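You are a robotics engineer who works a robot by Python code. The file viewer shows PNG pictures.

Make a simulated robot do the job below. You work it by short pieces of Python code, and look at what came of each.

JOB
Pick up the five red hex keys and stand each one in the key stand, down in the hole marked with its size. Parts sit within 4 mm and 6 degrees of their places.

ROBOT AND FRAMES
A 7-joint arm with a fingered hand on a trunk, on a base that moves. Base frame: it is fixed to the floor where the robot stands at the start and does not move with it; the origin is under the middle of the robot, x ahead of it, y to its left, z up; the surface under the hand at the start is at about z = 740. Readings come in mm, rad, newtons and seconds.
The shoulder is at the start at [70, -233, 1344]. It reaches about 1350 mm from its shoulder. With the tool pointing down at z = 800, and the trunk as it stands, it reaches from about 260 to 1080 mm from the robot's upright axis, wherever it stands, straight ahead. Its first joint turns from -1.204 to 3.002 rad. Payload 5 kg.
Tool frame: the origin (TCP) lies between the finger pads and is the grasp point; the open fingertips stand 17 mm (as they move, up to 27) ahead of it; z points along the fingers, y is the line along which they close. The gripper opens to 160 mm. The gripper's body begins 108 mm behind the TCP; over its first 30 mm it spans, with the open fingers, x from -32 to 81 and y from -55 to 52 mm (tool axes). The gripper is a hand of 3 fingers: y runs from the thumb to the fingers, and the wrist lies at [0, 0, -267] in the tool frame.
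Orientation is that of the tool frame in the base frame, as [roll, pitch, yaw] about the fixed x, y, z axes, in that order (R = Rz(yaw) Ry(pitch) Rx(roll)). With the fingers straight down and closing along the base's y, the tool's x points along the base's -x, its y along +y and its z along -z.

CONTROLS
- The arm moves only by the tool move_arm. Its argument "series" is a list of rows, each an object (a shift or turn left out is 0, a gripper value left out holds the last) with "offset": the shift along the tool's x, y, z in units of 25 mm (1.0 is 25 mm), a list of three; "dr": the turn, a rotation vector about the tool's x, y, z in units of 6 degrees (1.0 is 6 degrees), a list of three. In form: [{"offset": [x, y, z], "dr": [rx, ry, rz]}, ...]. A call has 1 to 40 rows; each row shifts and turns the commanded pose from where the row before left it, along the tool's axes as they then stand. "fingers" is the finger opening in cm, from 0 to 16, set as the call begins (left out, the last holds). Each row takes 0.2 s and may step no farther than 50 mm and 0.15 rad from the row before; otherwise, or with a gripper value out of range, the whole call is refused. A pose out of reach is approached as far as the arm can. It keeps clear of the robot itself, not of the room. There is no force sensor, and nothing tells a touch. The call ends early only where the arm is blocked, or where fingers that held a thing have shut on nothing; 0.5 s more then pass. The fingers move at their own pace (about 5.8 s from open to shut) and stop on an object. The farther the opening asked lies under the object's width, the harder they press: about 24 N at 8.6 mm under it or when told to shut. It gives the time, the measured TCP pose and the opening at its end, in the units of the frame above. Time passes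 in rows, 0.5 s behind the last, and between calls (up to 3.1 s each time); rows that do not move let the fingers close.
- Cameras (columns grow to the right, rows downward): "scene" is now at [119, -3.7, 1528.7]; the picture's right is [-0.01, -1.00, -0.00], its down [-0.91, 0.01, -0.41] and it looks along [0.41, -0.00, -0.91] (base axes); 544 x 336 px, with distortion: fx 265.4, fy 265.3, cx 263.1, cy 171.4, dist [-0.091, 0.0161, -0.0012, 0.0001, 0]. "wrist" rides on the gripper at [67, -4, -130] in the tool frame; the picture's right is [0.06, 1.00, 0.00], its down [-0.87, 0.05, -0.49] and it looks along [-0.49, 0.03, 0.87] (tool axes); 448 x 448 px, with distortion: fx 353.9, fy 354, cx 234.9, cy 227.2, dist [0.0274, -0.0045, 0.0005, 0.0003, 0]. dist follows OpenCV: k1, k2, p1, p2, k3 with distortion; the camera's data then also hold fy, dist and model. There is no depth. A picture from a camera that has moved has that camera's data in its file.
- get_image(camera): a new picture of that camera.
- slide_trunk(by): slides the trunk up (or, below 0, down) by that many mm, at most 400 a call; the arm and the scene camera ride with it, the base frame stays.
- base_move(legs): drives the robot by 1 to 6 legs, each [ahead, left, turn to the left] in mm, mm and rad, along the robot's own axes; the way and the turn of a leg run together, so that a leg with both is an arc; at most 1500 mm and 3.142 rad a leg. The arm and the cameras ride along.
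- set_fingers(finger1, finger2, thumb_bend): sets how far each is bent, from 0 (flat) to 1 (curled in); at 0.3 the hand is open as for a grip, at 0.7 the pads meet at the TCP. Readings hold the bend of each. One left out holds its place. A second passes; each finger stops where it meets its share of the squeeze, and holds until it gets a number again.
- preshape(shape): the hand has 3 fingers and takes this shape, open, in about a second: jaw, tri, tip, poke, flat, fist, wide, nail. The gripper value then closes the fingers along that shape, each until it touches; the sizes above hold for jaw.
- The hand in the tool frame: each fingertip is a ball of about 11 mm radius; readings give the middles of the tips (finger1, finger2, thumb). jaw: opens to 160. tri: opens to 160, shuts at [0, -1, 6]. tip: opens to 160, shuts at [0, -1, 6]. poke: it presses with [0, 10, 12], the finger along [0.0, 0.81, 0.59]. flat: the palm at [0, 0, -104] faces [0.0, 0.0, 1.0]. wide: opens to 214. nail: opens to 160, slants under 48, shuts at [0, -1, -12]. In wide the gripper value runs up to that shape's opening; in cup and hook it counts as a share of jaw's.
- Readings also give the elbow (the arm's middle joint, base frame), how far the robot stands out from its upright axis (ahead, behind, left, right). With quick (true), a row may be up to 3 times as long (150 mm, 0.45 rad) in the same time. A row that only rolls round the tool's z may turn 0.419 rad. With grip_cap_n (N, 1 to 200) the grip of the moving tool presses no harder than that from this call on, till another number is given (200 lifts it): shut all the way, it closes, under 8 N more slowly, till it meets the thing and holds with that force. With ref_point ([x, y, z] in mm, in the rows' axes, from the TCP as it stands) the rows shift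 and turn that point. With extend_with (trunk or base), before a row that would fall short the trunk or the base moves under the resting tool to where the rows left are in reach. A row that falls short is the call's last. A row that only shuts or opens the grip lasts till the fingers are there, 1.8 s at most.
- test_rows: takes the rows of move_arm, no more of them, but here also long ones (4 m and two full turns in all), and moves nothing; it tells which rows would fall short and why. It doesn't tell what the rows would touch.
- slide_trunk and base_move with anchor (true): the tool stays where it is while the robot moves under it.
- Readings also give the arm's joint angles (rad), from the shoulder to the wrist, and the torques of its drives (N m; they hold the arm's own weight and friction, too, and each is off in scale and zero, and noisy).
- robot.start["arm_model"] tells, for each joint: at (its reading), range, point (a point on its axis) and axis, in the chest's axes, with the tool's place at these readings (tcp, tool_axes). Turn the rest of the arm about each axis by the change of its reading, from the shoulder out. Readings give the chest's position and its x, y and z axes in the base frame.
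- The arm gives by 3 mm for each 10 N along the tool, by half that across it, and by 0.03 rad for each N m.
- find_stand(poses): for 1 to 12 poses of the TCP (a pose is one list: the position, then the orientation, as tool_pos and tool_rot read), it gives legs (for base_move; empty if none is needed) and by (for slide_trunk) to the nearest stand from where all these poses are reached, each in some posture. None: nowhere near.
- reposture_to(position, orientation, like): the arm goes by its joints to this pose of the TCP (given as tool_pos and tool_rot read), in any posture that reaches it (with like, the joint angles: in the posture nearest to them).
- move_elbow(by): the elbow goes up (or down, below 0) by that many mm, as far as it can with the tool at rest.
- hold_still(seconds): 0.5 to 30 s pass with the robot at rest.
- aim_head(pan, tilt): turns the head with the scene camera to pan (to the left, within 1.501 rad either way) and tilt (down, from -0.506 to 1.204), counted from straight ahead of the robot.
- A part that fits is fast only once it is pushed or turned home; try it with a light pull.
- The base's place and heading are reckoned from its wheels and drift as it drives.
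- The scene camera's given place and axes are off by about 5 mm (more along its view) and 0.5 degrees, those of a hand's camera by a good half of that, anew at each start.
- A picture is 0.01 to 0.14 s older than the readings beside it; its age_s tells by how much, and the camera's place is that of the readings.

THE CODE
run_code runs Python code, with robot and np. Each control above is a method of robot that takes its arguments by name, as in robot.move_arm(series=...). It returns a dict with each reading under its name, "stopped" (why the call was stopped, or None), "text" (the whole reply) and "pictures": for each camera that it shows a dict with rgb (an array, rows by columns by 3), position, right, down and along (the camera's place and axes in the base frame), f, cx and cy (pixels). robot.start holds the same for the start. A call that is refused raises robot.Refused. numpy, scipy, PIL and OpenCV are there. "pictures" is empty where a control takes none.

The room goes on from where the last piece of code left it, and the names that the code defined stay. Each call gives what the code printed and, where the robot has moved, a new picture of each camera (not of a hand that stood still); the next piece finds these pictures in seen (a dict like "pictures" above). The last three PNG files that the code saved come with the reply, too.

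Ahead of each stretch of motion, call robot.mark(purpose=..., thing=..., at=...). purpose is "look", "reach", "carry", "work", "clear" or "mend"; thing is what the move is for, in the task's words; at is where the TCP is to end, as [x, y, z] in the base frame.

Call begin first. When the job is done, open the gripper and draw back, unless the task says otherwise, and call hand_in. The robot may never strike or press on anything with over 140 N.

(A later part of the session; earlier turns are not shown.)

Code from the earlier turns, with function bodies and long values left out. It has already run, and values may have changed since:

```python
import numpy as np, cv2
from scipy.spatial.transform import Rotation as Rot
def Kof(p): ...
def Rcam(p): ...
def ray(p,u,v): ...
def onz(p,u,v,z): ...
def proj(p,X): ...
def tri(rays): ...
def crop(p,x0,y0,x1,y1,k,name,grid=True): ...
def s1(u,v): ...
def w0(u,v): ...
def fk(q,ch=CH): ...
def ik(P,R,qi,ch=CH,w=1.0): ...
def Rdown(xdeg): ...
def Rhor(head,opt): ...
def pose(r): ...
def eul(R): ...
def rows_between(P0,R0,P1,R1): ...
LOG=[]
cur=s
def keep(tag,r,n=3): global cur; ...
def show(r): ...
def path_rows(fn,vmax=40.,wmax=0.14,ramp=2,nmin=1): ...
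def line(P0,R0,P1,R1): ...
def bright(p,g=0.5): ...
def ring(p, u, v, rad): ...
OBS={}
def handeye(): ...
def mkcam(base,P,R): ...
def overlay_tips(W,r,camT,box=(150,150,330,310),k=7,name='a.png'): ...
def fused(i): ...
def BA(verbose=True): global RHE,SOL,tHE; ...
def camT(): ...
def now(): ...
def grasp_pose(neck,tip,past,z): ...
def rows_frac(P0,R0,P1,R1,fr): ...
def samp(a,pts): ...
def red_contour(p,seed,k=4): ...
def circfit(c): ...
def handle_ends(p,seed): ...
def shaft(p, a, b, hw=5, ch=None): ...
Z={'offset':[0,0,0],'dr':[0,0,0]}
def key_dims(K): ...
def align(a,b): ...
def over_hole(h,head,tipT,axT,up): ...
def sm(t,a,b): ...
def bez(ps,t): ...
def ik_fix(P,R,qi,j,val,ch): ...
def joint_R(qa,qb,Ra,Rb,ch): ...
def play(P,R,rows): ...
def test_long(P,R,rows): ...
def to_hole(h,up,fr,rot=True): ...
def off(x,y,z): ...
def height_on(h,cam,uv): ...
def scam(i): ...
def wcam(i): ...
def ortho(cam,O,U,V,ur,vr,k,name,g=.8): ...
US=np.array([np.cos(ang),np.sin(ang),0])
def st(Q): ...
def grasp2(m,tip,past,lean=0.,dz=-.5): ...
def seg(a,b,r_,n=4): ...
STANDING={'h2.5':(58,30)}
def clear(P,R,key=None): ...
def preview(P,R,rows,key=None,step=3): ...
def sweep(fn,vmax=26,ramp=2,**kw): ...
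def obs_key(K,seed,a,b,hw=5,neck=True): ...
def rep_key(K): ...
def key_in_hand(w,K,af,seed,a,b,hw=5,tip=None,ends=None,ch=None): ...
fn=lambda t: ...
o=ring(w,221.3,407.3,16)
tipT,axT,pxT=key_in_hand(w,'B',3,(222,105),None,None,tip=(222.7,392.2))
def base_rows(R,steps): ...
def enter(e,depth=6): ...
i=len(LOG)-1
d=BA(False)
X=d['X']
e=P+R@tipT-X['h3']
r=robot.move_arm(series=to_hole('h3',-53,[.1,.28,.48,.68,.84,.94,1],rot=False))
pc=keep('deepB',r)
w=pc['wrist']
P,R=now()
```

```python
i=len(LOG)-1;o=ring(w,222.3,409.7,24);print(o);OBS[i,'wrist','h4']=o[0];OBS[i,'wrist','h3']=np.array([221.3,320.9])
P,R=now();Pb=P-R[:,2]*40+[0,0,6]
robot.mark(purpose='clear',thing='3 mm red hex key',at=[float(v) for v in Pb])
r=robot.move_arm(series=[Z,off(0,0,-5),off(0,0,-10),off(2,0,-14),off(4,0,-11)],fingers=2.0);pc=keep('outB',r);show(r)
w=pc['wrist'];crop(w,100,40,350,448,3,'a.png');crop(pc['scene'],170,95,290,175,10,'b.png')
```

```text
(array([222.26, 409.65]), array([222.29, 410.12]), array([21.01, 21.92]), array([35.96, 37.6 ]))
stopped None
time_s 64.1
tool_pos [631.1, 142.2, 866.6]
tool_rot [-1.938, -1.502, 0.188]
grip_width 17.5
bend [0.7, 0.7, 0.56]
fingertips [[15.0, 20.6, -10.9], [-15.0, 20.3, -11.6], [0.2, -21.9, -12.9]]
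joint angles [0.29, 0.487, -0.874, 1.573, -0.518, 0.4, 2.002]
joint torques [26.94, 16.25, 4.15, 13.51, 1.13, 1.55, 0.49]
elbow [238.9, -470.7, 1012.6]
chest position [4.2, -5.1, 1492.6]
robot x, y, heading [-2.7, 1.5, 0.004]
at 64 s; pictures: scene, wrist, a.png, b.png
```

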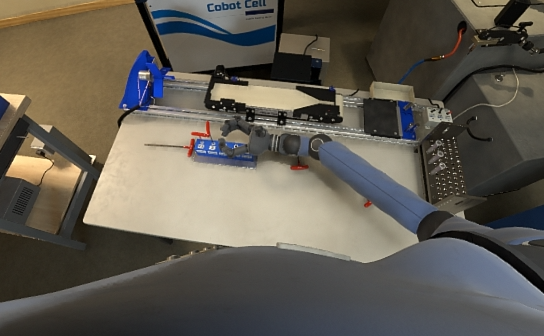

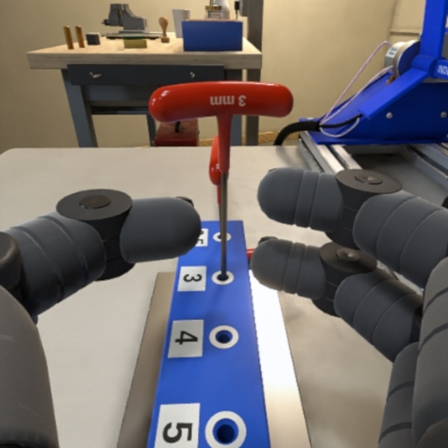

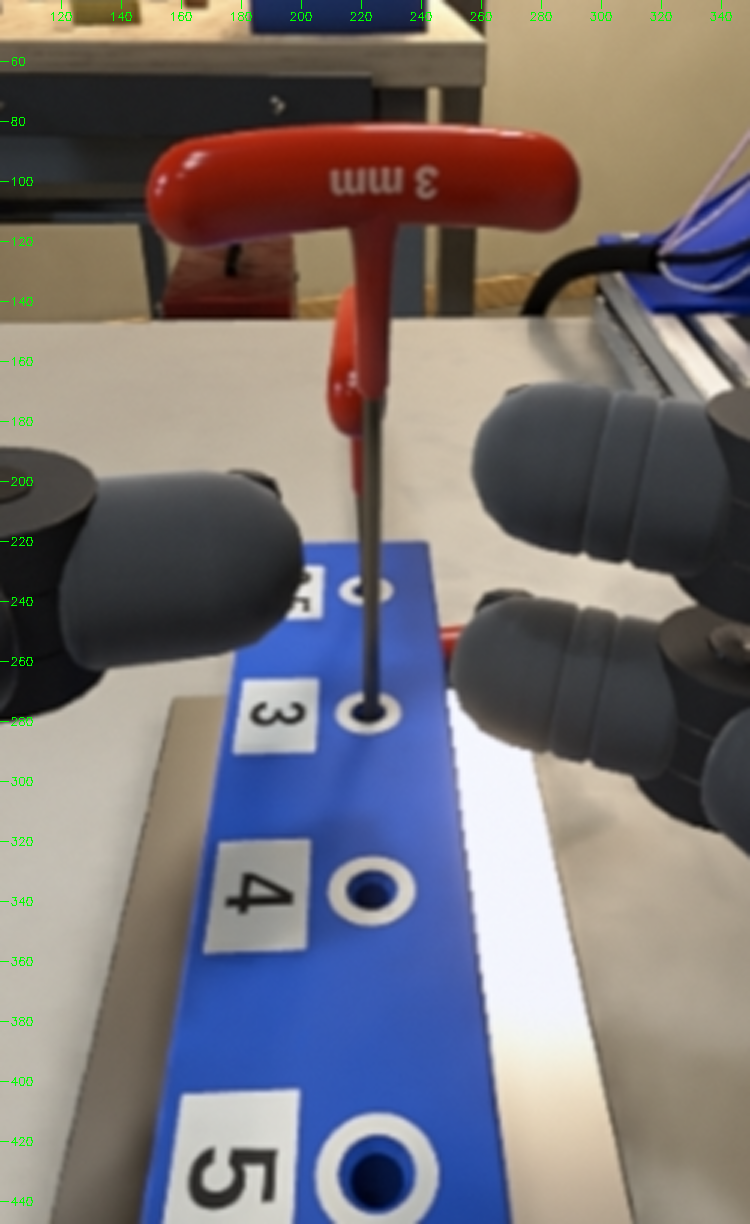

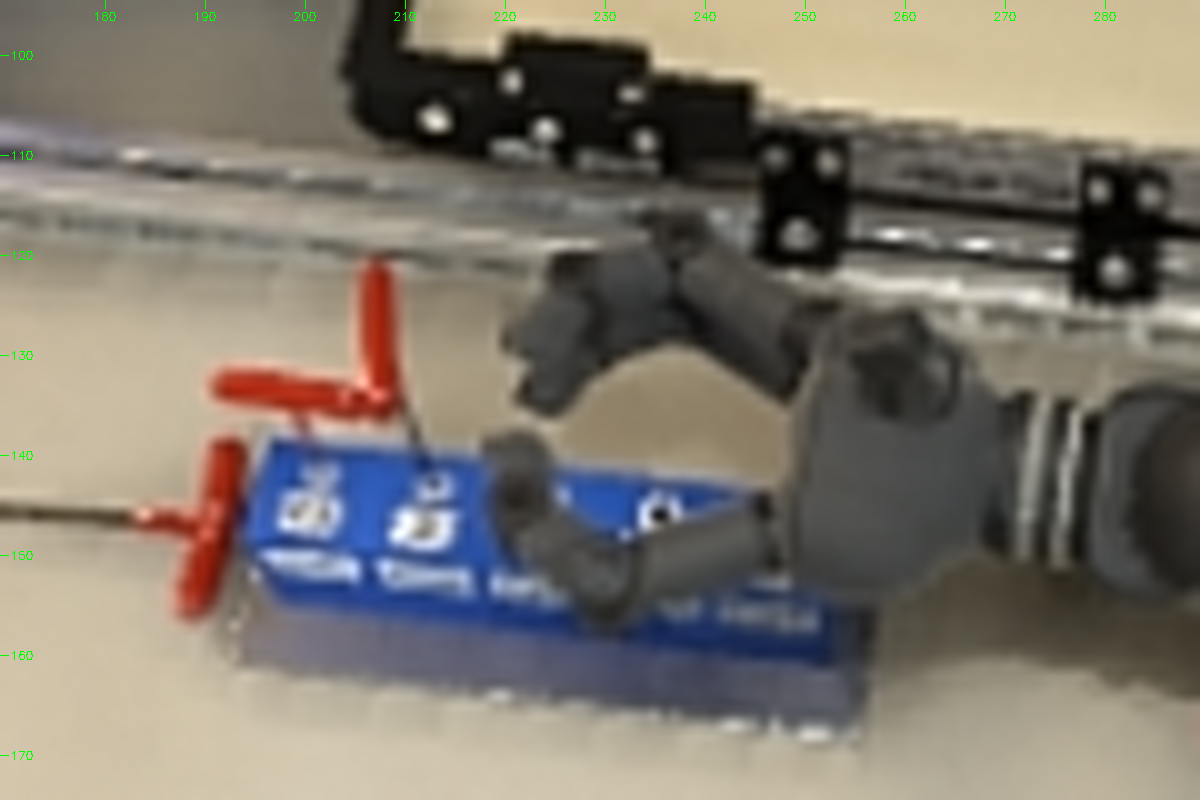

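```python
i=len(LOG)-1
o=ring(w,223.5,336,19);OBS[i,'wrist','h4']=o[0];OBS[i,'wrist','h3']=np.array([222.3,276.9]);OBS[i,'wrist','h5']=np.array([225.3,430.8])
for k,uv in {'Ce1':(296.9,148.7),'Ce2':(313.2,147.3),'De1':(382.3,191.0),'De2':(392.3,182.3)}.items(): OBS[0,'scene',k]=np.array(uv)
d=BA();X=d['X'];STANDING['h3']=(99,34);print(key_dims('C'),key_dims('D'),key_dims('A'))
def rackdist(q,ch):
    pts=fk(q,ch)[2];a=np.r_[np.linspace(pts[2],pts[3],10),np.linspace(pts[3],pts[4],10)]
    return int(np.linalg.norm(np.maximum(0,np.maximum(np.array([340,-760,700])-a,a-np.array([650,-575,955]))),axis=1).min())
def preview(P,R,rows,key=None,step=3,q=None):
    q=np.array(cur['joint angles']) if q is None else q;ch=np.array(cur['chest position'])
    for i,(p,r_) in enumerate(play(P,R,rows)):
        q,e=ik(p,r_,q,ch)
        if i%step==0 or i==len(rows)-1: print(i+1,p.round(),q,round(e),'elb',fk(q,ch)[2][3].round(),'rack',rackdist(q,ch),clear(p,r_,key))
    return q
def slerp(R0,R1):
    rv=Rot.from_matrix(R0.T@R1).as_rotvec();return lambda t:R0@Rot.from_rotvec(rv*t).as_matrix()
mC=(X['Ce1']+X['Ce2'])/2
Pg,Rg=grasp2(mC,X['Ct'],42,3,dz=0);Ph=Pg-Rg[:,2]*80;print(Pg)
P,R=now();Rf=slerp(R,Rg)
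fn=lambda t:(bez([P,P+[-10,-70,50],Ph+[0,60,70],Ph],t),Rf(sm(t,.03,.97)*.5+.5*np.clip((t-.04)/.94,0,1)))
rows=path_rows(fn,vmax=30,wmax=.147,ramp=2);print(len(rows))
preview(P,R,rows,step=2);print(test_long(P,R,rows+[rows_between(Ph,Rg,Pg,Rg)]))
```

```text
res 0 wrist Ae2 [-0.74  0.62]
res 2 wrist Ae2 [0.85 0.59]
chi2 65.26702678588424 117
he [ 0.09  1.3   1.44 -5.77 -0.82 -5.67] [0.4  0.27 0.36 1.13 1.25 1.28]
scene [ 3.68 -1.57 -2.31 -3.97  1.58  3.79]
stand [626.34 132.97 806.89   1.43  43.93 740.02] [0.25 0.34 0.46 0.   0.07 0.59] 81.94670713976691
(np.float64(55.851643657576666), np.float64(142.85056665000877)) (np.float64(49.10515975971838), np.float64(193.81273673769016)) (np.float64(70.5934421606123), np.float64(196.2788080837558))
[ 601.22 -148.07  740.02]
18
1 [629. 134. 872.] [ 0.29  0.5  -0.87  1.58 -0.52  0.41  2.01] 0 elb [ 237. -478. 1014.] rack 151 {'table': 88, 'stand': 30, 'conv': 62, 'keys': 18}
3 [625.  97. 886.] [ 0.41  0.59 -0.94  1.61 -0.65  0.41  1.92] 0 elb [ 282. -521. 1058.] rack 127 {'table': 118, 'stand': 56, 'conv': 60, 'keys': 44}
5 [620.  60. 892.] [ 0.56  0.65 -1.03  1.63 -0.8   0.39  1.78] 0 elb [ 333. -550. 1109.] rack 155 {'table': 133, 'stand': 67, 'conv': 68, 'keys': 74}
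7 [616.  25. 892.] [ 0.7   0.68 -1.13  1.64 -0.94  0.34  1.62] 0 elb [ 376. -565. 1156.] rack 197 {'table': 132, 'stand': 73, 'conv': 80, 'keys': 101}
9 [612.  -9. 888.] [ 0.83  0.7  -1.22  1.67 -1.07  0.24  1.48] 0 elb [ 410. -569. 1196.] rack 236 {'table': 129, 'stand': 81, 'conv': 90, 'keys': 122}
11 [609. -42. 881.] [ 0.92  0.7  -1.31  1.71 -1.17  0.11  1.35] 0 elb [ 436. -569. 1228.] rack 269 {'table': 125, 'stand': 90, 'conv': 95, 'keys': 144}
13 [606. -76. 870.] [ 1.    0.69 -1.39  1.77 -1.25 -0.05  1.23] 0 elb [ 454. -566. 1252.] rack 293 {'table': 119, 'stand': 99, 'conv': 99, 'keys': 169}
15 [ 603. -112.  853.] [ 1.04  0.69 -1.47  1.83 -1.31 -0.24  1.13] 0 elb [ 465. -563. 1266.] rack 307 {'table': 107, 'stand': 104, 'conv': 101, 'keys': 190}
17 [ 602. -145.  827.] [ 1.05  0.69 -1.55  1.87 -1.32 -0.43  1.04] 0 elb [ 466. -563. 1267.] rack 306 {'table': 84, 'stand': 115, 'conv': 99, 'keys': 214}
18 [ 602. -152.  820.] [ 1.05  0.69 -1.56  1.86 -1.31 -0.45  1.01] 0 elb [ 463. -565. 1265.] rack 303 {'table': 77, 'stand': 118, 'conv': 97, 'keys': 221}
every row is in reach
at 64 s; pictures: scene, wrist
```

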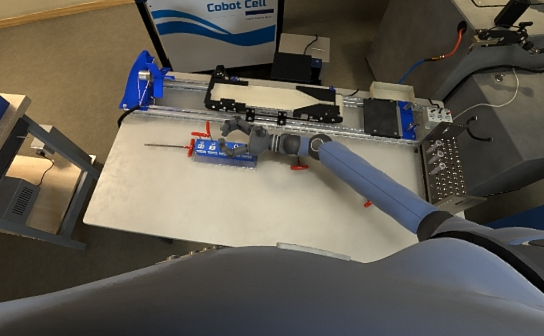

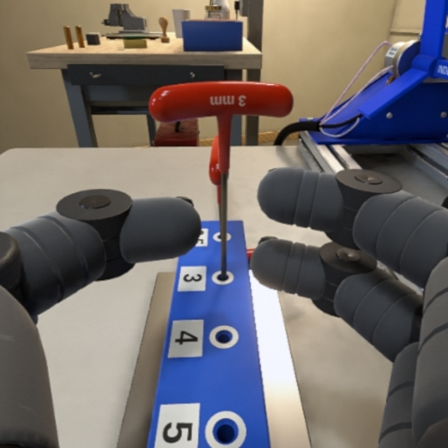

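```python
robot.mark(purpose='reach',thing='4 mm red hex key',at=[float(v) for v in Pg])
r=sweep(fn,vmax=30);pc=keep('hoverC',r);show(r)
w=pc['wrist'];crop(w,120,30,350,320,4,'a.png')
```

```text
rows 18 0.147
stopped None
time_s 68.3
tool_pos [600.9, -153.7, 819.6]
tool_rot [3.089, -0.003, -3.061]
grip_width 17.6
bend [0.7, 0.7, 0.56]
fingertips [[15.0, 20.6, -10.9], [-14.8, 20.5, -11.6], [0.2, -21.9, -12.9]]
joint angles [1.152, 0.691, -1.71, 1.892, -1.227, -0.408, 1.058]
joint torques [41.17, 15.11, 9.53, 4.47, 0.05, 0.0, 0.39]
elbow [484.2, -561.8, 1305.3]
chest position [6.9, -5.7, 1492.5]
robot x, y, heading [-2.7, 1.5, 0.004]
at 68 s; pictures: scene, wrist, a.png
```

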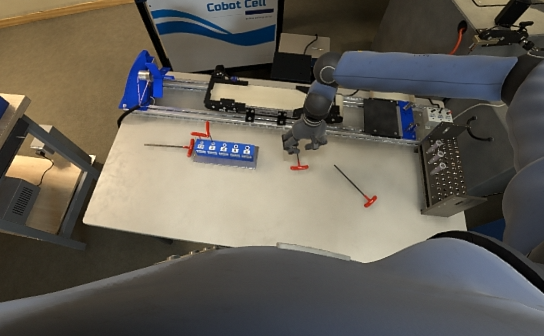

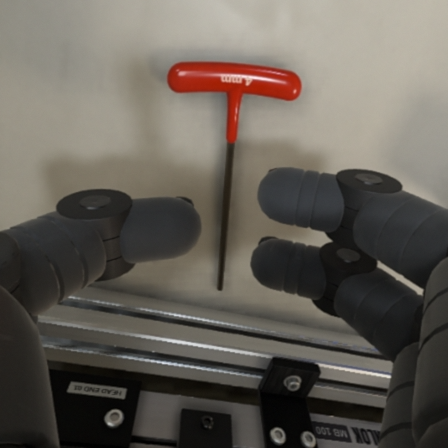

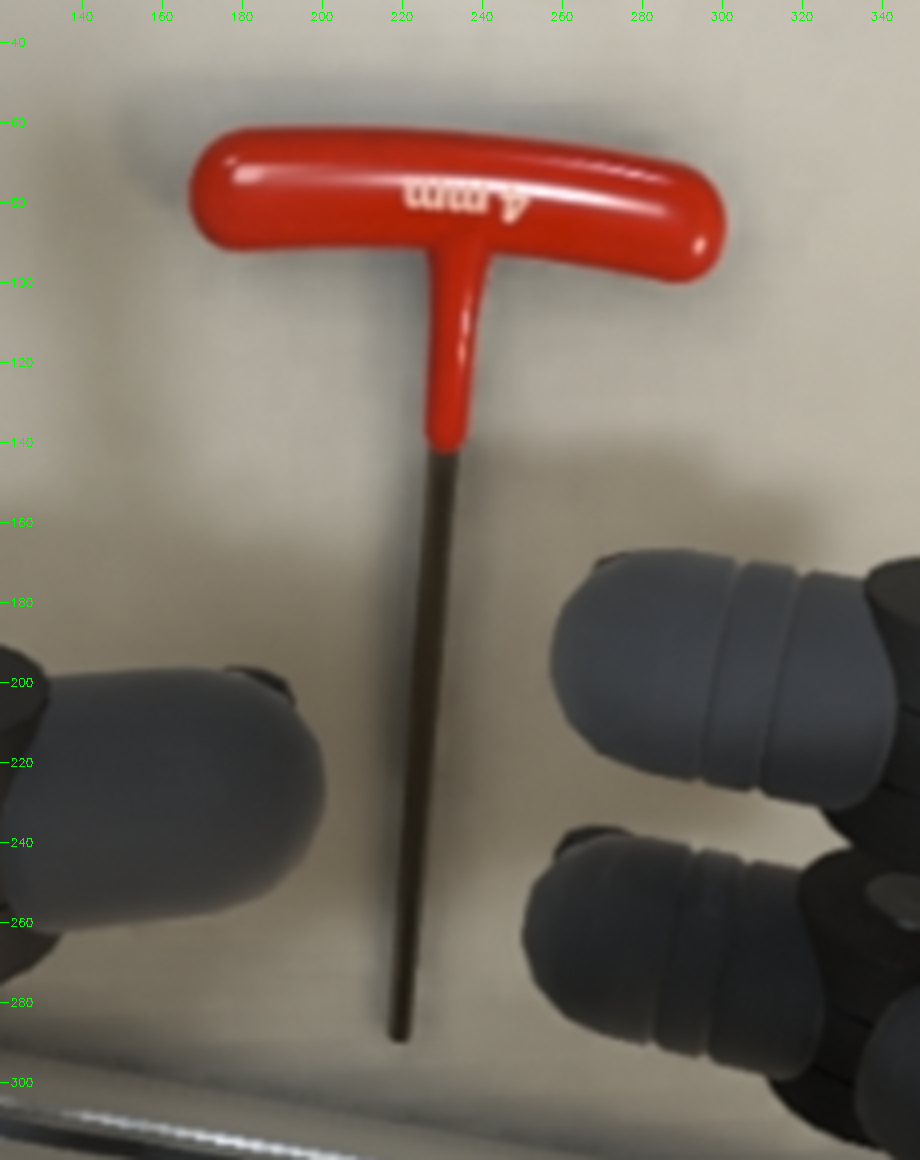

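```python
obs_key('C',(234,72),(230,155),(219.3,290),hw=6)
d=BA();X=d['X'];rep_key('C')
mC=(X['Ce1']+X['Ce2'])/2
Pg,Rg=grasp2(mC,X['Ct'],41,3,dz=.5);print(Pg)
P,R=now()
r=robot.move_arm(series=rows_frac(P,R,Pg,Rg,[.12,.34,.56,.74,.86,.93,.975,1]),fingers=1.4);pc=keep('downC',r);show(r);print(now()[0])
crop(bright(pc['wrist'],.7),100,60,350,410,3,'a.png')
```

```text
(array([286.01,  85.69]), array([182.31,  77.56]), array([230.75, 143.26]), (np.float64(15.105209061822329), np.float64(15.433541232775868))) (array([219.17, 290.24]), array([229.4 , 154.95]), np.float64(5.799999999999979))
res 0 wrist Ct [-0.84  0.52]
res 0 wrist Ae2 [-0.73  0.64]
res 2 wrist Bt [0.61 0.17]
res 2 wrist Ae2 [0.86 0.56]
res 14 wrist Be1 [0.61 0.18]
chi2 67.94758917548828 122
he [ 0.17  1.39  1.33 -5.26 -0.88 -6.17] [0.4  0.26 0.35 1.08 1.24 1.24]
scene [ 3.31 -1.16 -2.26 -4.48  1.17  3.42]
stand [626.42 132.83 806.95   1.43  43.93 739.98] [0.24 0.32 0.45 0.   0.07 0.54] 81.97499165838074
e1 [ 557.38 -125.55  745.95] [40.99 27.91 75.15]
e2 [ 561.31 -180.87  746.13] [ 41.56 -27.46  72.08]
n [  78126.28   24208.33 -273942.86] [-79808.76   3623.24 275164.42]
t [ 702.72 -142.74  743.62] [-102.48   -1.09   75.68]
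tcp [ 600.97 -153.9   819.46] dims (np.float64(55.46075319993915), np.float64(143.77275736091988))
[ 600.11 -148.42  740.48]
stopped None
time_s 70.2
tool_pos [600.6, -147.8, 741.1]
tool_rot [3.09, 0.002, -3.066]
grip_width 13.7
bend [0.71, 0.71, 0.58]
fingertips [[15.3, 17.8, -10.9], [-15.2, 18.4, -11.4], [-0.1, -18.7, -13.6]]
joint angles [1.07, 0.649, -1.744, 1.77, -1.114, -0.456, 0.96]
joint torques [40.97, 15.09, 8.93, 5.29, 0.18, -0.03, 0.45]
elbow [479.6, -544.7, 1259.9]
chest position [6.9, -5.3, 1492.1]
robot x, y, heading [-2.7, 1.5, 0.004]
[ 601.07 -147.16  740.99]
at 70 s; pictures: scene, wrist, a.png
```

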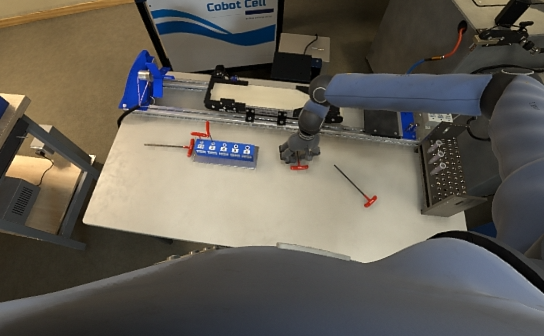

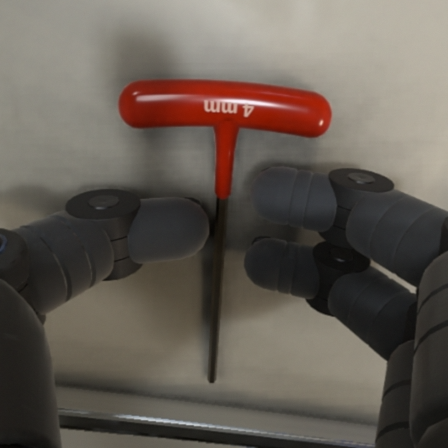

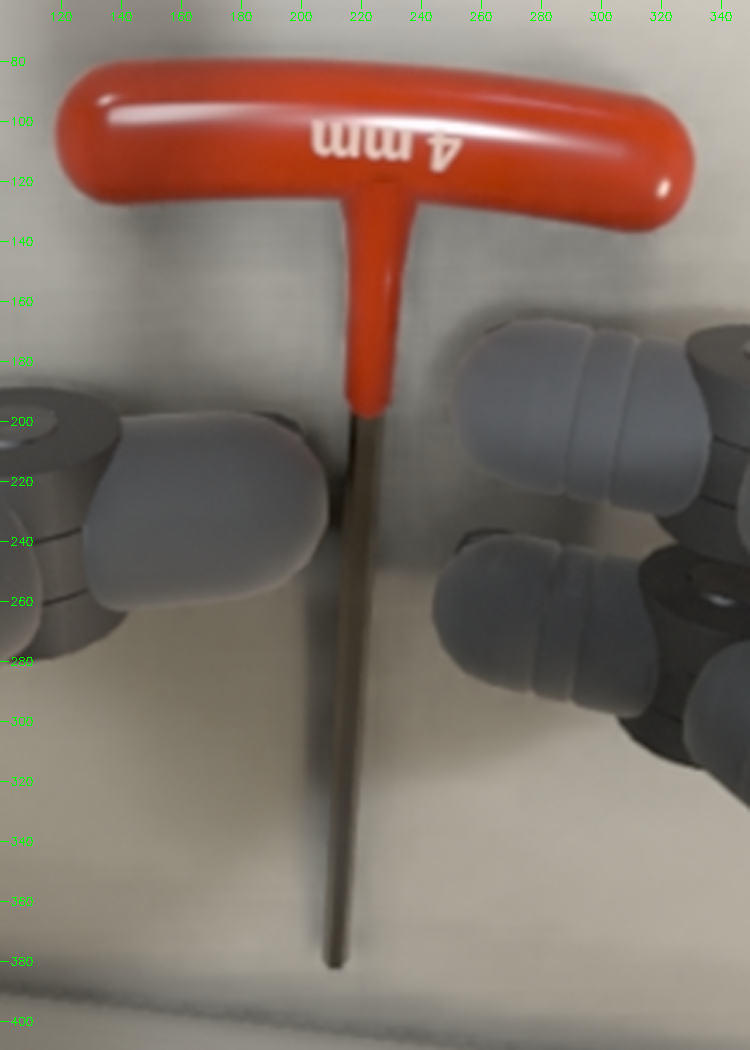

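```python
obs_key('C',(226,100),(218,290),(211,382.5),hw=6.5)
d=BA(False);X=d['X'];rep_key('C')
P,R=now();gap=P[2]-d['table'];print('gap',gap)
dz=float(np.clip(gap+.8,0,2.5));dy=float(np.clip((R.T@(X['Cn']-P))[1]+1.5,-2,2))
r=robot.move_arm(series=[off(0,dy,dz),Z,Z],fingers=0,grip_cap_n=5);pc=keep('shutC',r);show(r)
crop(bright(pc['wrist'],.7),100,60,350,410,3,'a.png')
robot.mark(purpose='carry',thing='4 mm red hex key',at=[630,138,858])
r=robot.move_arm(series=[off(0,0,-4),off(0,0,-8),off(0,0,-8)],grip_cap_n=8);pc=keep('liftC',r);show(r)
crop(bright(pc['wrist'],.7),100,60,350,410,3,'b.png')
```

```text
(array([308.3 , 114.55]), array([142.1 , 104.16]), array([221.12, 199.34]), (np.float64(22.867818268651916), np.float64(24.09289051374227))) (array([210.33, 382.45]), array([217.88, 289.99]), np.float64(8.699999999999969))
e1 [ 557.16 -125.41  746.14] [42.35 24.97 -4.09]
e2 [ 561.13 -181.13  746.21] [ 42.48 -30.81  -7.08]
n [ 591.83 -151.08  747.43] [ 9.66 -3.07 -6.78]
t [ 702.78 -143.05  743.62] [-101.58   -3.4    -2.73]
tcp [ 601.22 -146.96  740.85] dims (np.float64(55.85255509108041), np.float64(144.0213626691246))
gap 0.8496738062730174
stopped None
time_s 71.3
tool_pos [601.8, -149.3, 739.9]
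tool_rot [3.091, 0.002, -3.07]
grip_width 0.0
bend [0.74, 0.75, 0.84]
fingertips [[15.1, 10.1, -11.5], [-15.5, 9.3, -11.8], [-0.5, -12.1, -13.2]]
joint angles [1.068, 0.653, -1.744, 1.768, -1.11, -0.457, 0.956]
joint torques [39.98, 15.15, 8.91, 4.83, 0.23, -0.03, 0.48]
elbow [478.8, -545.6, 1260.7]
chest position [6.9, -5.2, 1492.1]
robot x, y, heading [-2.7, 1.5, 0.004]
stopped None
time_s 72.4
tool_pos [600.0, -150.0, 759.1]
tool_rot [3.091, 0.004, -3.07]
grip_width 0.0
bend [0.75, 0.75, 0.85]
fingertips [[15.4, 8.0, -12.0], [-14.1, 7.5, -12.0], [-0.3, -10.9, -14.0]]
joint angles [1.086, 0.663, -1.731, 1.801, -1.141, -0.45, 0.983]
joint torques [40.56, 15.57, 9.6, 5.36, 0.01, 0.06, 0.47]
elbow [480.6, -550.1, 1271.7]
chest position [6.9, -5.3, 1492.1]
robot x, y, heading [-2.7, 1.5, 0.004]
at 72 s; pictures: scene, wrist, a.png, b.png
```

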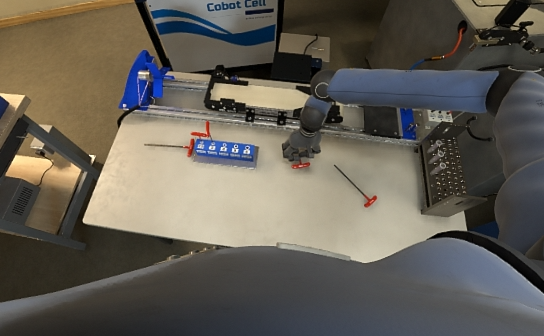

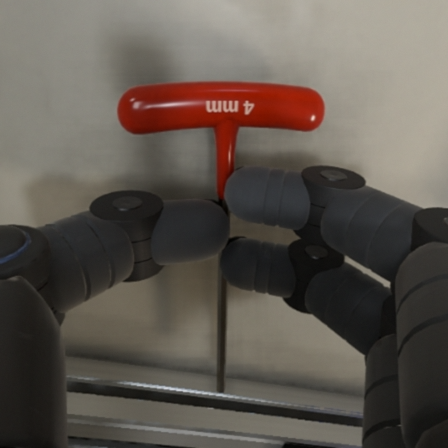

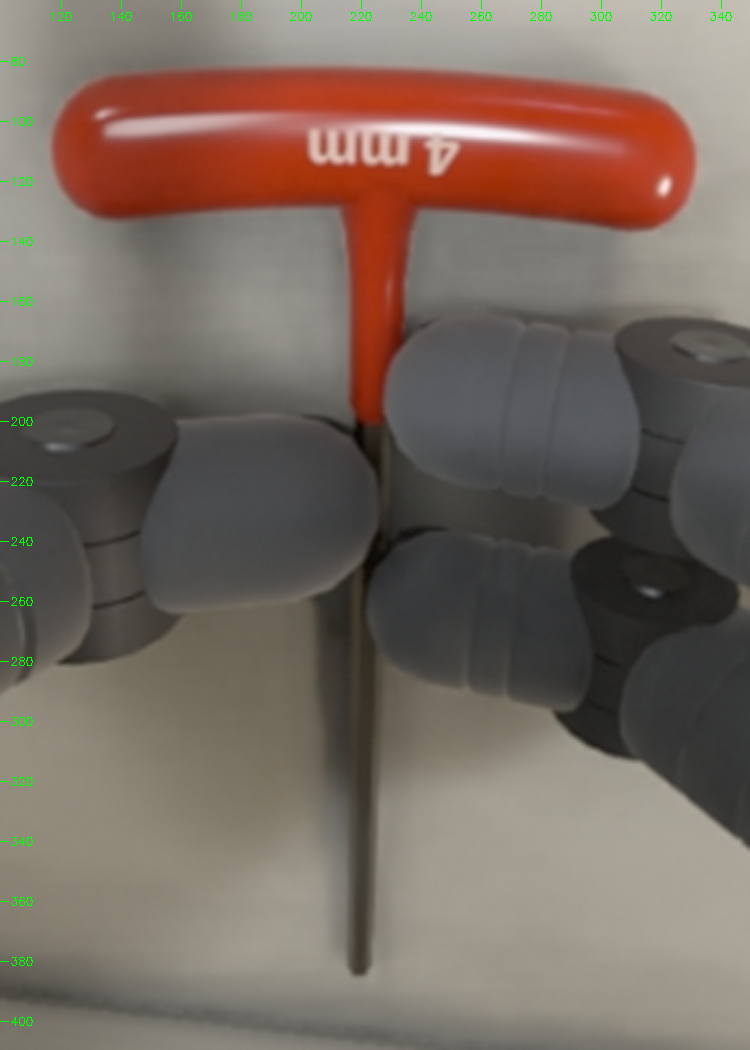

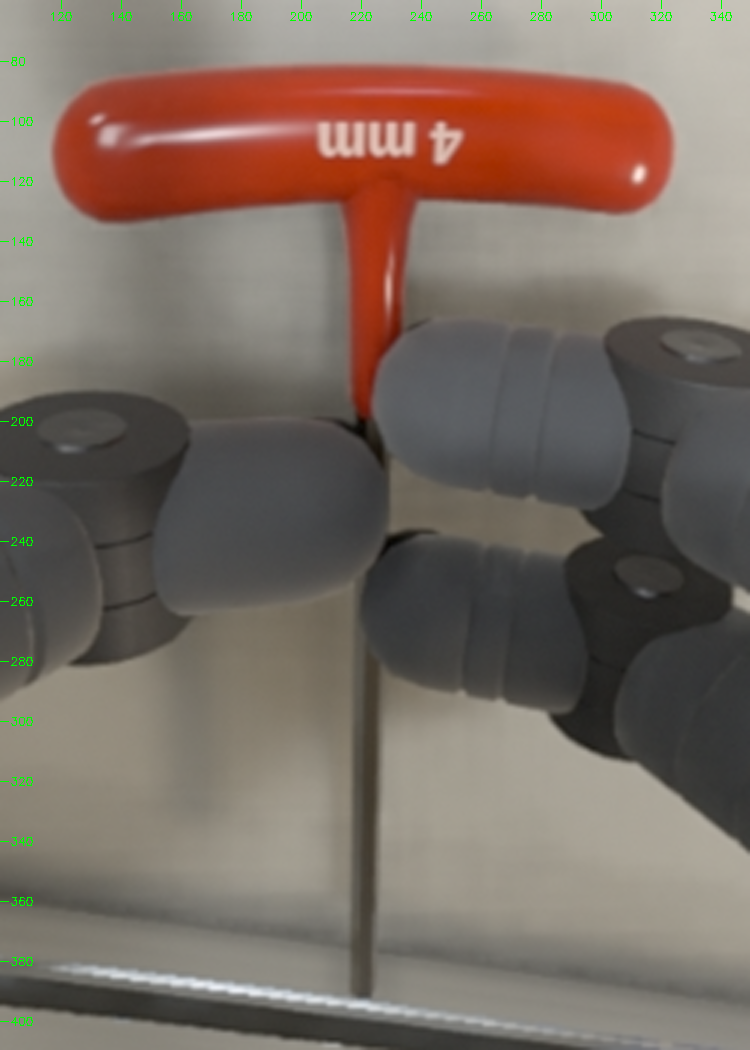

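```python
key_in_hand(LOG[-2][2]['wrist'],'C',4,(222,105),None,None,tip=(219,385))
tipT,axT,pxT=key_in_hand(pc['wrist'],'C',4,(222,105),None,None,tip=(219.8,392.5))
P,R=now()
P1,R1=over_hole('h4',80,tipT,axT,22);P1-=US*5
Rf=slerp(R,R1)
fn=lambda t:(bez([P,P+[0,0,170],P1+[-15,-110,50],P1],t),Rf(sm(t,.1,.99)*.5+.5*np.clip((t-.12)/.87,0,1)))
rows=path_rows(fn,vmax=25,wmax=.12,ramp=2);print(len(rows),P1)
q=preview(P,R,rows,tipT,2)
preview(P1,R1,[off(-25,0,0)]*3+[off(0,0,-20)]*2,None,2,q)
print(test_long(P,R,rows+[rows_between(P1,R1,P1-[0,0,80],R1)]))
```

```text
px [308.59 113.68] [141.   108.96] [219 385] handle [42.11 -3.11 -7.1 ] deg [ 2.73  1.88 -1.76] tip [-101.77    1.2    -2.27]
px [302.33 109.25] [141.34 110.07] [219.8 392.5] handle [42.   -3.32 -3.82] deg [11.96 -1.32 -1.9 ] tip [-101.91    1.78   -6.6 ]
24 [628.34 132.07 930.99]
1 [ 600. -150.  768.] [ 1.09  0.66 -1.73  1.8  -1.15 -0.44  0.98] 0 elb [ 480. -553. 1273.] rack 301 {'hand': {'table': 25, 'stand': 98, 'conv': 90, 'keys': 230}, 'key': [30, 166, 24, 314]}
3 [ 601. -145.  808.] [ 1.13  0.67 -1.71  1.86 -1.21 -0.42  1.05] 0 elb [ 488. -557. 1292.] rack 324 {'hand': {'table': 65, 'stand': 106, 'conv': 98, 'keys': 216}, 'key': [70, 162, 24, 296]}
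5 [ 602. -129.  853.] [ 1.16  0.7  -1.64  1.88 -1.23 -0.26  1.14] 0 elb [ 484. -570. 1308.] rack 340 {'hand': {'table': 108, 'stand': 116, 'conv': 102, 'keys': 203}, 'key': [106, 157, 23, 275]}
7 [ 604. -107.  884.] [ 1.14  0.73 -1.56  1.85 -1.2  -0.07  1.22] 0 elb [ 473. -584. 1309.] rack 341 {'hand': {'table': 136, 'stand': 126, 'conv': 107, 'keys': 196}, 'key': [124, 152, 29, 252]}
9 [606. -84. 906.] [ 1.1   0.76 -1.49  1.82 -1.15  0.09  1.31] 0 elb [ 459. -594. 1299.] rack 331 {'hand': {'table': 153, 'stand': 135, 'conv': 114, 'keys': 184}, 'key': [130, 146, 38, 229]}
11 [608. -60. 923.] [ 1.04  0.77 -1.43  1.79 -1.07  0.22  1.42] 0 elb [ 442. -602. 1281.] rack 312 {'hand': {'table': 165, 'stand': 134, 'conv': 119, 'keys': 171}, 'key': [131, 136, 46, 207]}
13 [610. -35. 935.] [ 0.96  0.79 -1.36  1.76 -0.98  0.32  1.53] 0 elb [ 422. -607. 1256.] rack 286 {'hand': {'table': 174, 'stand': 133, 'conv': 122, 'keys': 159}, 'key': [128, 120, 57, 183]}
15 [613.  -8. 943.] [ 0.86  0.79 -1.28  1.75 -0.87  0.4   1.66] 0 elb [ 397. -608. 1225.] rack 253 {'hand': {'table': 181, 'stand': 130, 'conv': 122, 'keys': 146}, 'key': [123, 96, 70, 159]}
17 [615.  21. 948.] [ 0.74  0.77 -1.2   1.74 -0.74  0.44  1.8 ] 0 elb [ 368. -604. 1187.] rack 217 {'hand': {'table': 186, 'stand': 125, 'conv': 119, 'keys': 124}, 'key': [117, 67, 87, 132]}
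19 [619.  52. 949.] [ 0.61  0.74 -1.12  1.74 -0.6   0.45  1.94] 0 elb [ 334. -590. 1144.] rack 177 {'hand': {'table': 188, 'stand': 123, 'conv': 109, 'keys': 96}, 'key': [110, 47, 104, 100]}
21 [623.  88. 945.] [ 0.48  0.68 -1.05  1.73 -0.47  0.44  2.06] 0 elb [ 298. -563. 1095.] rack 138 {'hand': {'table': 169, 'stand': 114, 'conv': 97, 'keys': 61}, 'key': [101, 35, 122, 61]}
23 [627. 125. 934.] [ 0.38  0.6  -1.    1.7  -0.36  0.42  2.13] 0 elb [ 268. -526. 1053.] rack 127 {'hand': {'table': 141, 'stand': 85, 'conv': 86, 'keys': 23}, 'key': [88, 22, 136, 21]}
24 [628. 132. 931.] [ 0.37  0.58 -1.    1.69 -0.35  0.42  2.13] 0 elb [ 266. -519. 1047.] rack 129 {'hand': {'table': 135, 'stand': 79, 'conv': 83, 'keys': 15}, 'key': [85, 19, 137, 13]}
1 [628. 133. 906.] [ 0.37  0.57 -1.02  1.64 -0.35  0.45  2.1 ] 0 elb [ 265. -512. 1042.] rack 130 {'table': 110, 'stand': 55, 'conv': 71, 'keys': 12}
3 [626. 134. 856.] [ 0.36  0.54 -1.05  1.54 -0.34  0.52  2.05] 0 elb [ 265. -495. 1032.] rack 134 {'table': 60, 'stand': 11, 'conv': 65, 'keys': 29}
5 [619.  95. 855.] [ 0.35  0.59 -1.03  1.56 -0.34  0.55  2.05] 0 elb [ 253. -523. 1044.] rack 123 {'table': 59, 'stand': 20, 'conv': 67, 'keys': 60}
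every row is in reach
at 72 s; pictures: scene, wrist
```

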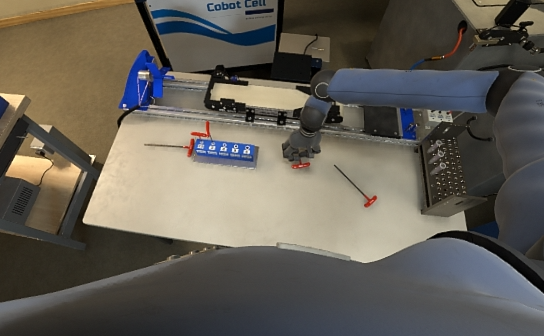

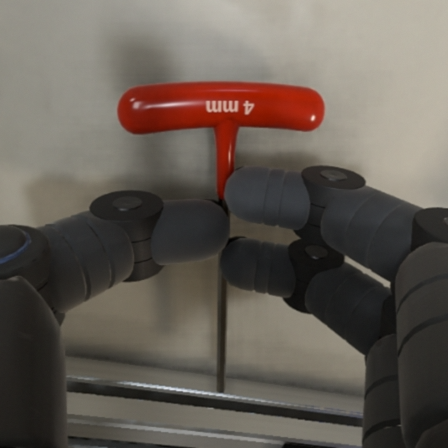

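```python
fn=lambda t:(bez([P,P+[-25,0,170],P1+[-25,-110,50],P1],t),Rf(sm(t,.1,.99)*.5+.5*np.clip((t-.12)/.87,0,1)))
rows=path_rows(fn,vmax=25,wmax=.12,ramp=2)
r=robot.move_arm(series=rows);pc=keep('aboveC',r);show(r)
w=pc['wrist'];crop(w,185,345,265,448,9,'b.png');crop(w,100,60,350,260,5,'a.png')
```

```text
stopped None
time_s 77.7
tool_pos [629.3, 131.1, 930.2]
tool_rot [-1.089, -1.529, -0.656]
grip_width 0.0
bend [0.75, 0.75, 0.84]
fingertips [[15.4, 9.6, -10.9], [-14.1, 7.5, -12.0], [-0.3, -10.9, -14.0]]
joint angles [0.387, 0.597, -1.033, 1.7, -0.319, 0.415, 2.143]
joint torques [29.02, 19.1, 7.6, 12.81, 1.9, 1.37, 0.38]
elbow [267.8, -522.2, 1055.6]
chest position [3.9, -5.3, 1493.3]
robot x, y, heading [-2.7, 1.5, 0.004]
at 78 s; pictures: scene, wrist, b.png, a.png
```

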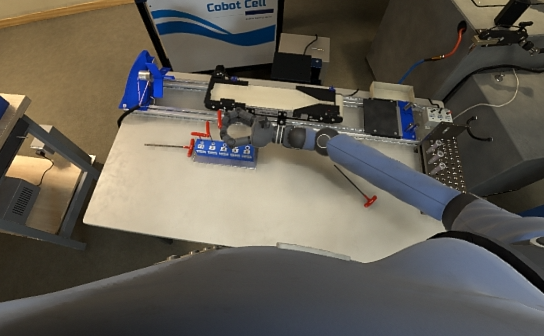

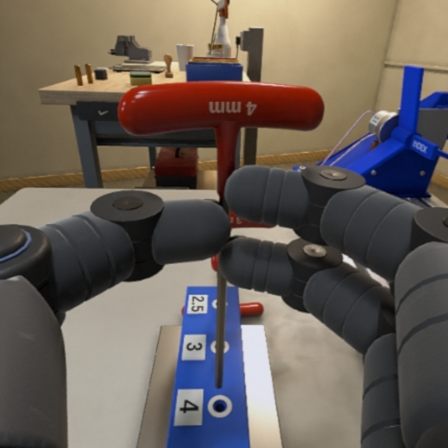

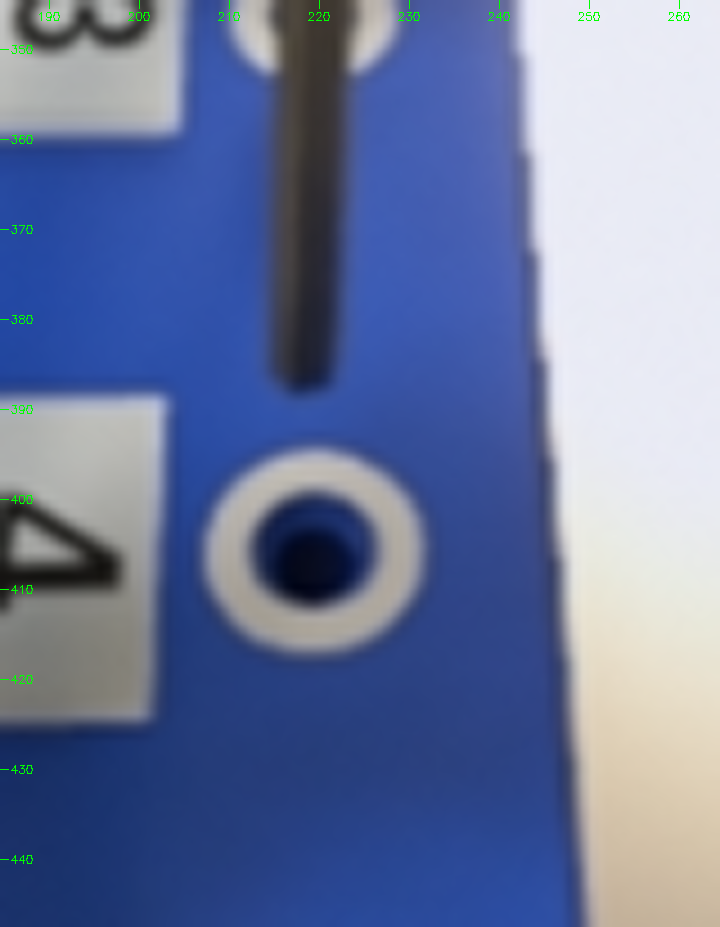

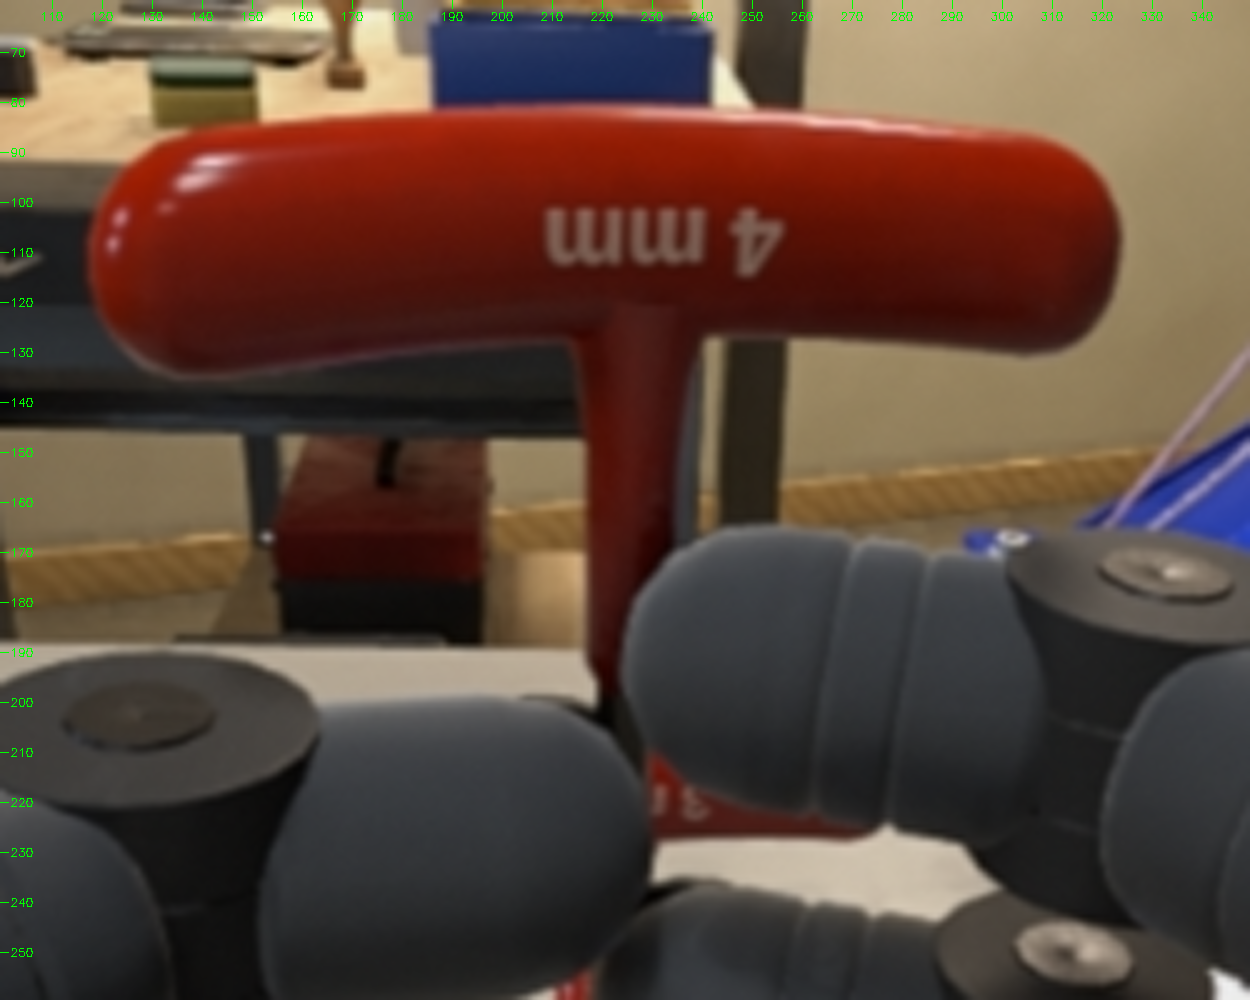

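```python
i=len(LOG)-1;o=ring(w,219.4,405.5,17);print(o);OBS[i,'wrist','h4']=o[0]
d=BA(False);X=d['X']
tipT,axT,pxT=key_in_hand(w,'C',4,(222,105),None,None,tip=(218.1,388.3))
P,R=now();print('tip-hole',P+R@tipT-X['h4'],R@axT*100)
r=robot.move_arm(series=to_hole('h4',5,[.25,.6,.87,1]));pc=keep('nearC',r);show(r)
w=pc['wrist'];crop(w,190,360,250,425,14,'a.png')
P,R=now();print('hole in tool',R.T@(X['h4']-P),proj(camT(),R.T@(X['h4']-P)),'axis',R@axT*100)
```

```text
(array([219.39, 405.6 ]), array([219.43, 405.81]), array([12.51, 13.61]), array([22.45, 24.31]))
px [301.84 107.93] [140.47 109.97] [218.1 388.3] handle [42.53 -3.32 -5.16] deg [14.65  0.05 -1.64] tip [-101.44    0.73   -4.51]
tip-hole [-1.36 -3.41 21.81] [ 0.5  -2.51 99.97]
move [  0.85   5.95 -16.88]
stopped None
time_s 78.7
tool_pos [629.1, 137.3, 914.3]
tool_rot [-1.719, -1.541, -0.027]
grip_width 0.0
bend [0.75, 0.75, 0.84]
fingertips [[15.4, 9.6, -10.9], [-14.1, 7.5, -12.0], [-0.3, -10.9, -14.0]]
joint angles [0.393, 0.583, -1.047, 1.676, -0.326, 0.401, 2.122]
joint torques [28.05, 18.53, 6.78, 13.14, 1.83, 1.38, 0.44]
elbow [271.7, -513.9, 1050.1]
chest position [3.9, -5.2, 1493.3]
robot x, y, heading [-2.7, 1.5, 0.004]
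hole in tool [-107.13    1.64   -5.17] [[219.36 393.45]] axis [  0.14  -0.09 100.  ]
at 79 s; pictures: scene, wrist, a.png
```

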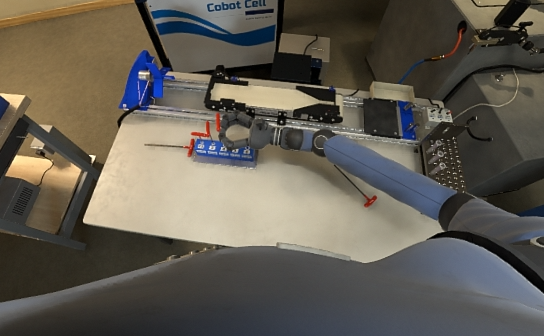

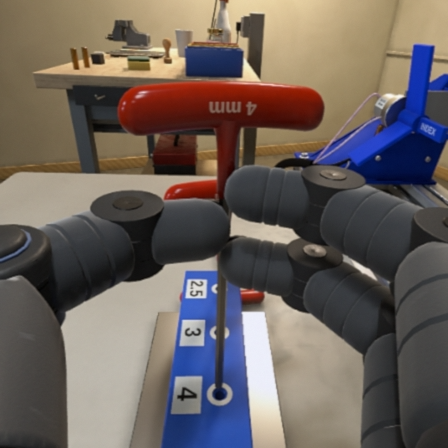

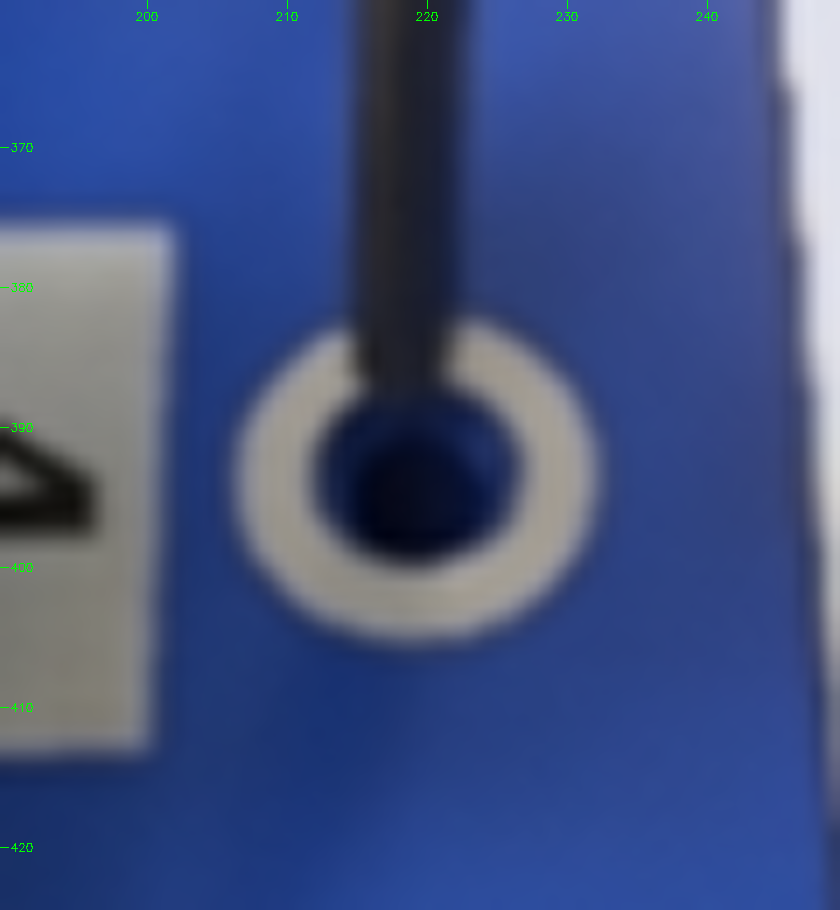

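```python
i=len(LOG)-1;OBS[i,'wrist','h4']=np.array([219.2,393.4])
d=BA(False);X=d['X']
tipT,axT,pxT=key_in_hand(w,'C',4,(222,105),None,None,tip=(218.1,388.3))
P,R=now();e=P+R@tipT-X['h4'];print('tip-hole',e,R@axT*100)
h0=handle_ends(w,(222,105));tq0=np.array(cur['joint torques'])
r=robot.move_arm(series=enter(e,7));pc=keep('inC',r);show(r)
w=pc['wrist'];crop(w,190,345,250,410,14,'a.png');h1=handle_ends(w,(222,105));dt=np.array(r['joint torques'])-tq0;print(h1,dt)
if np.abs(h1[0]-h0[0]).max()<1.5 and dt[4]+dt[5]>-.7:
    P,R=now();e=P+R@tipT-X['h4'];print(e);rest=52.3+e[2]
    r=robot.move_arm(series=base_rows(R,[[0,0,-rest*f] for f in(.12,.2,.22,.2,.14,.08,.04)]));pc=keep('deepC',r);show(r)
    w=pc['wrist'];crop(w,100,60,350,448,3,'b.png');print(handle_ends(w,(222,105)));P,R=now();print(P+R@tipT-X['h4'])
```

```text
px [301.92 107.9 ] [140.68 109.48] [218.1 388.3] handle [42.53 -3.33 -4.76] deg [14.12 -0.09 -1.62] tip [-101.44    0.73   -4.49]
tip-hole [-0.53  0.76  5.7 ] [  0.17   0.18 100.  ]
stopped None
time_s 80.0
tool_pos [629.0, 137.0, 902.6]
tool_rot [-1.712, -1.539, -0.034]
grip_width 0.0
bend [0.75, 0.75, 0.84]
fingertips [[15.4, 9.6, -10.9], [-14.1, 7.5, -12.0], [-0.3, -10.9, -14.0]]
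joint angles [0.389, 0.576, -1.051, 1.651, -0.326, 0.419, 2.108]
joint torques [28.22, 17.94, 6.81, 13.21, 1.85, 1.31, 0.45]
elbow [272.9, -511.8, 1050.5]
chest position [3.8, -5.2, 1493.3]
robot x, y, heading [-2.7, 1.5, 0.004]
(array([302.14, 108.07]), array([141.49, 108.8 ]), array([218.12, 201.05]), (np.float64(21.511527080904823), np.float64(24.95045017116465))) [ 0.17 -0.59  0.03  0.07  0.02 -0.07  0.01]
[-0.67 -0.19 -6.03]
stopped None
time_s 81.8
tool_pos [630.4, 138.0, 854.9]
tool_rot [-1.707, -1.542, -0.041]
grip_width 0.0
bend [0.75, 0.75, 0.84]
fingertips [[15.4, 9.6, -10.9], [-14.1, 7.5, -12.0], [-0.3, -10.9, -14.0]]
joint angles [0.387, 0.546, -1.082, 1.552, -0.312, 0.485, 2.065]
joint torques [27.39, 19.01, 5.34, 12.43, 1.29, 0.95, 0.43]
elbow [274.9, -496.5, 1041.2]
chest position [3.6, -5.2, 1493.3]
robot x, y, heading [-2.7, 1.5, 0.004]
(array([302.36, 108.28]), array([147.26, 105.72]), array([221.41, 198.59]), (np.float64(21.538965119140947), np.float64(28.46383177805912)))
[  1.28   0.11 -52.92]
at 82 s; pictures: scene, wrist, a.png, b.png
```

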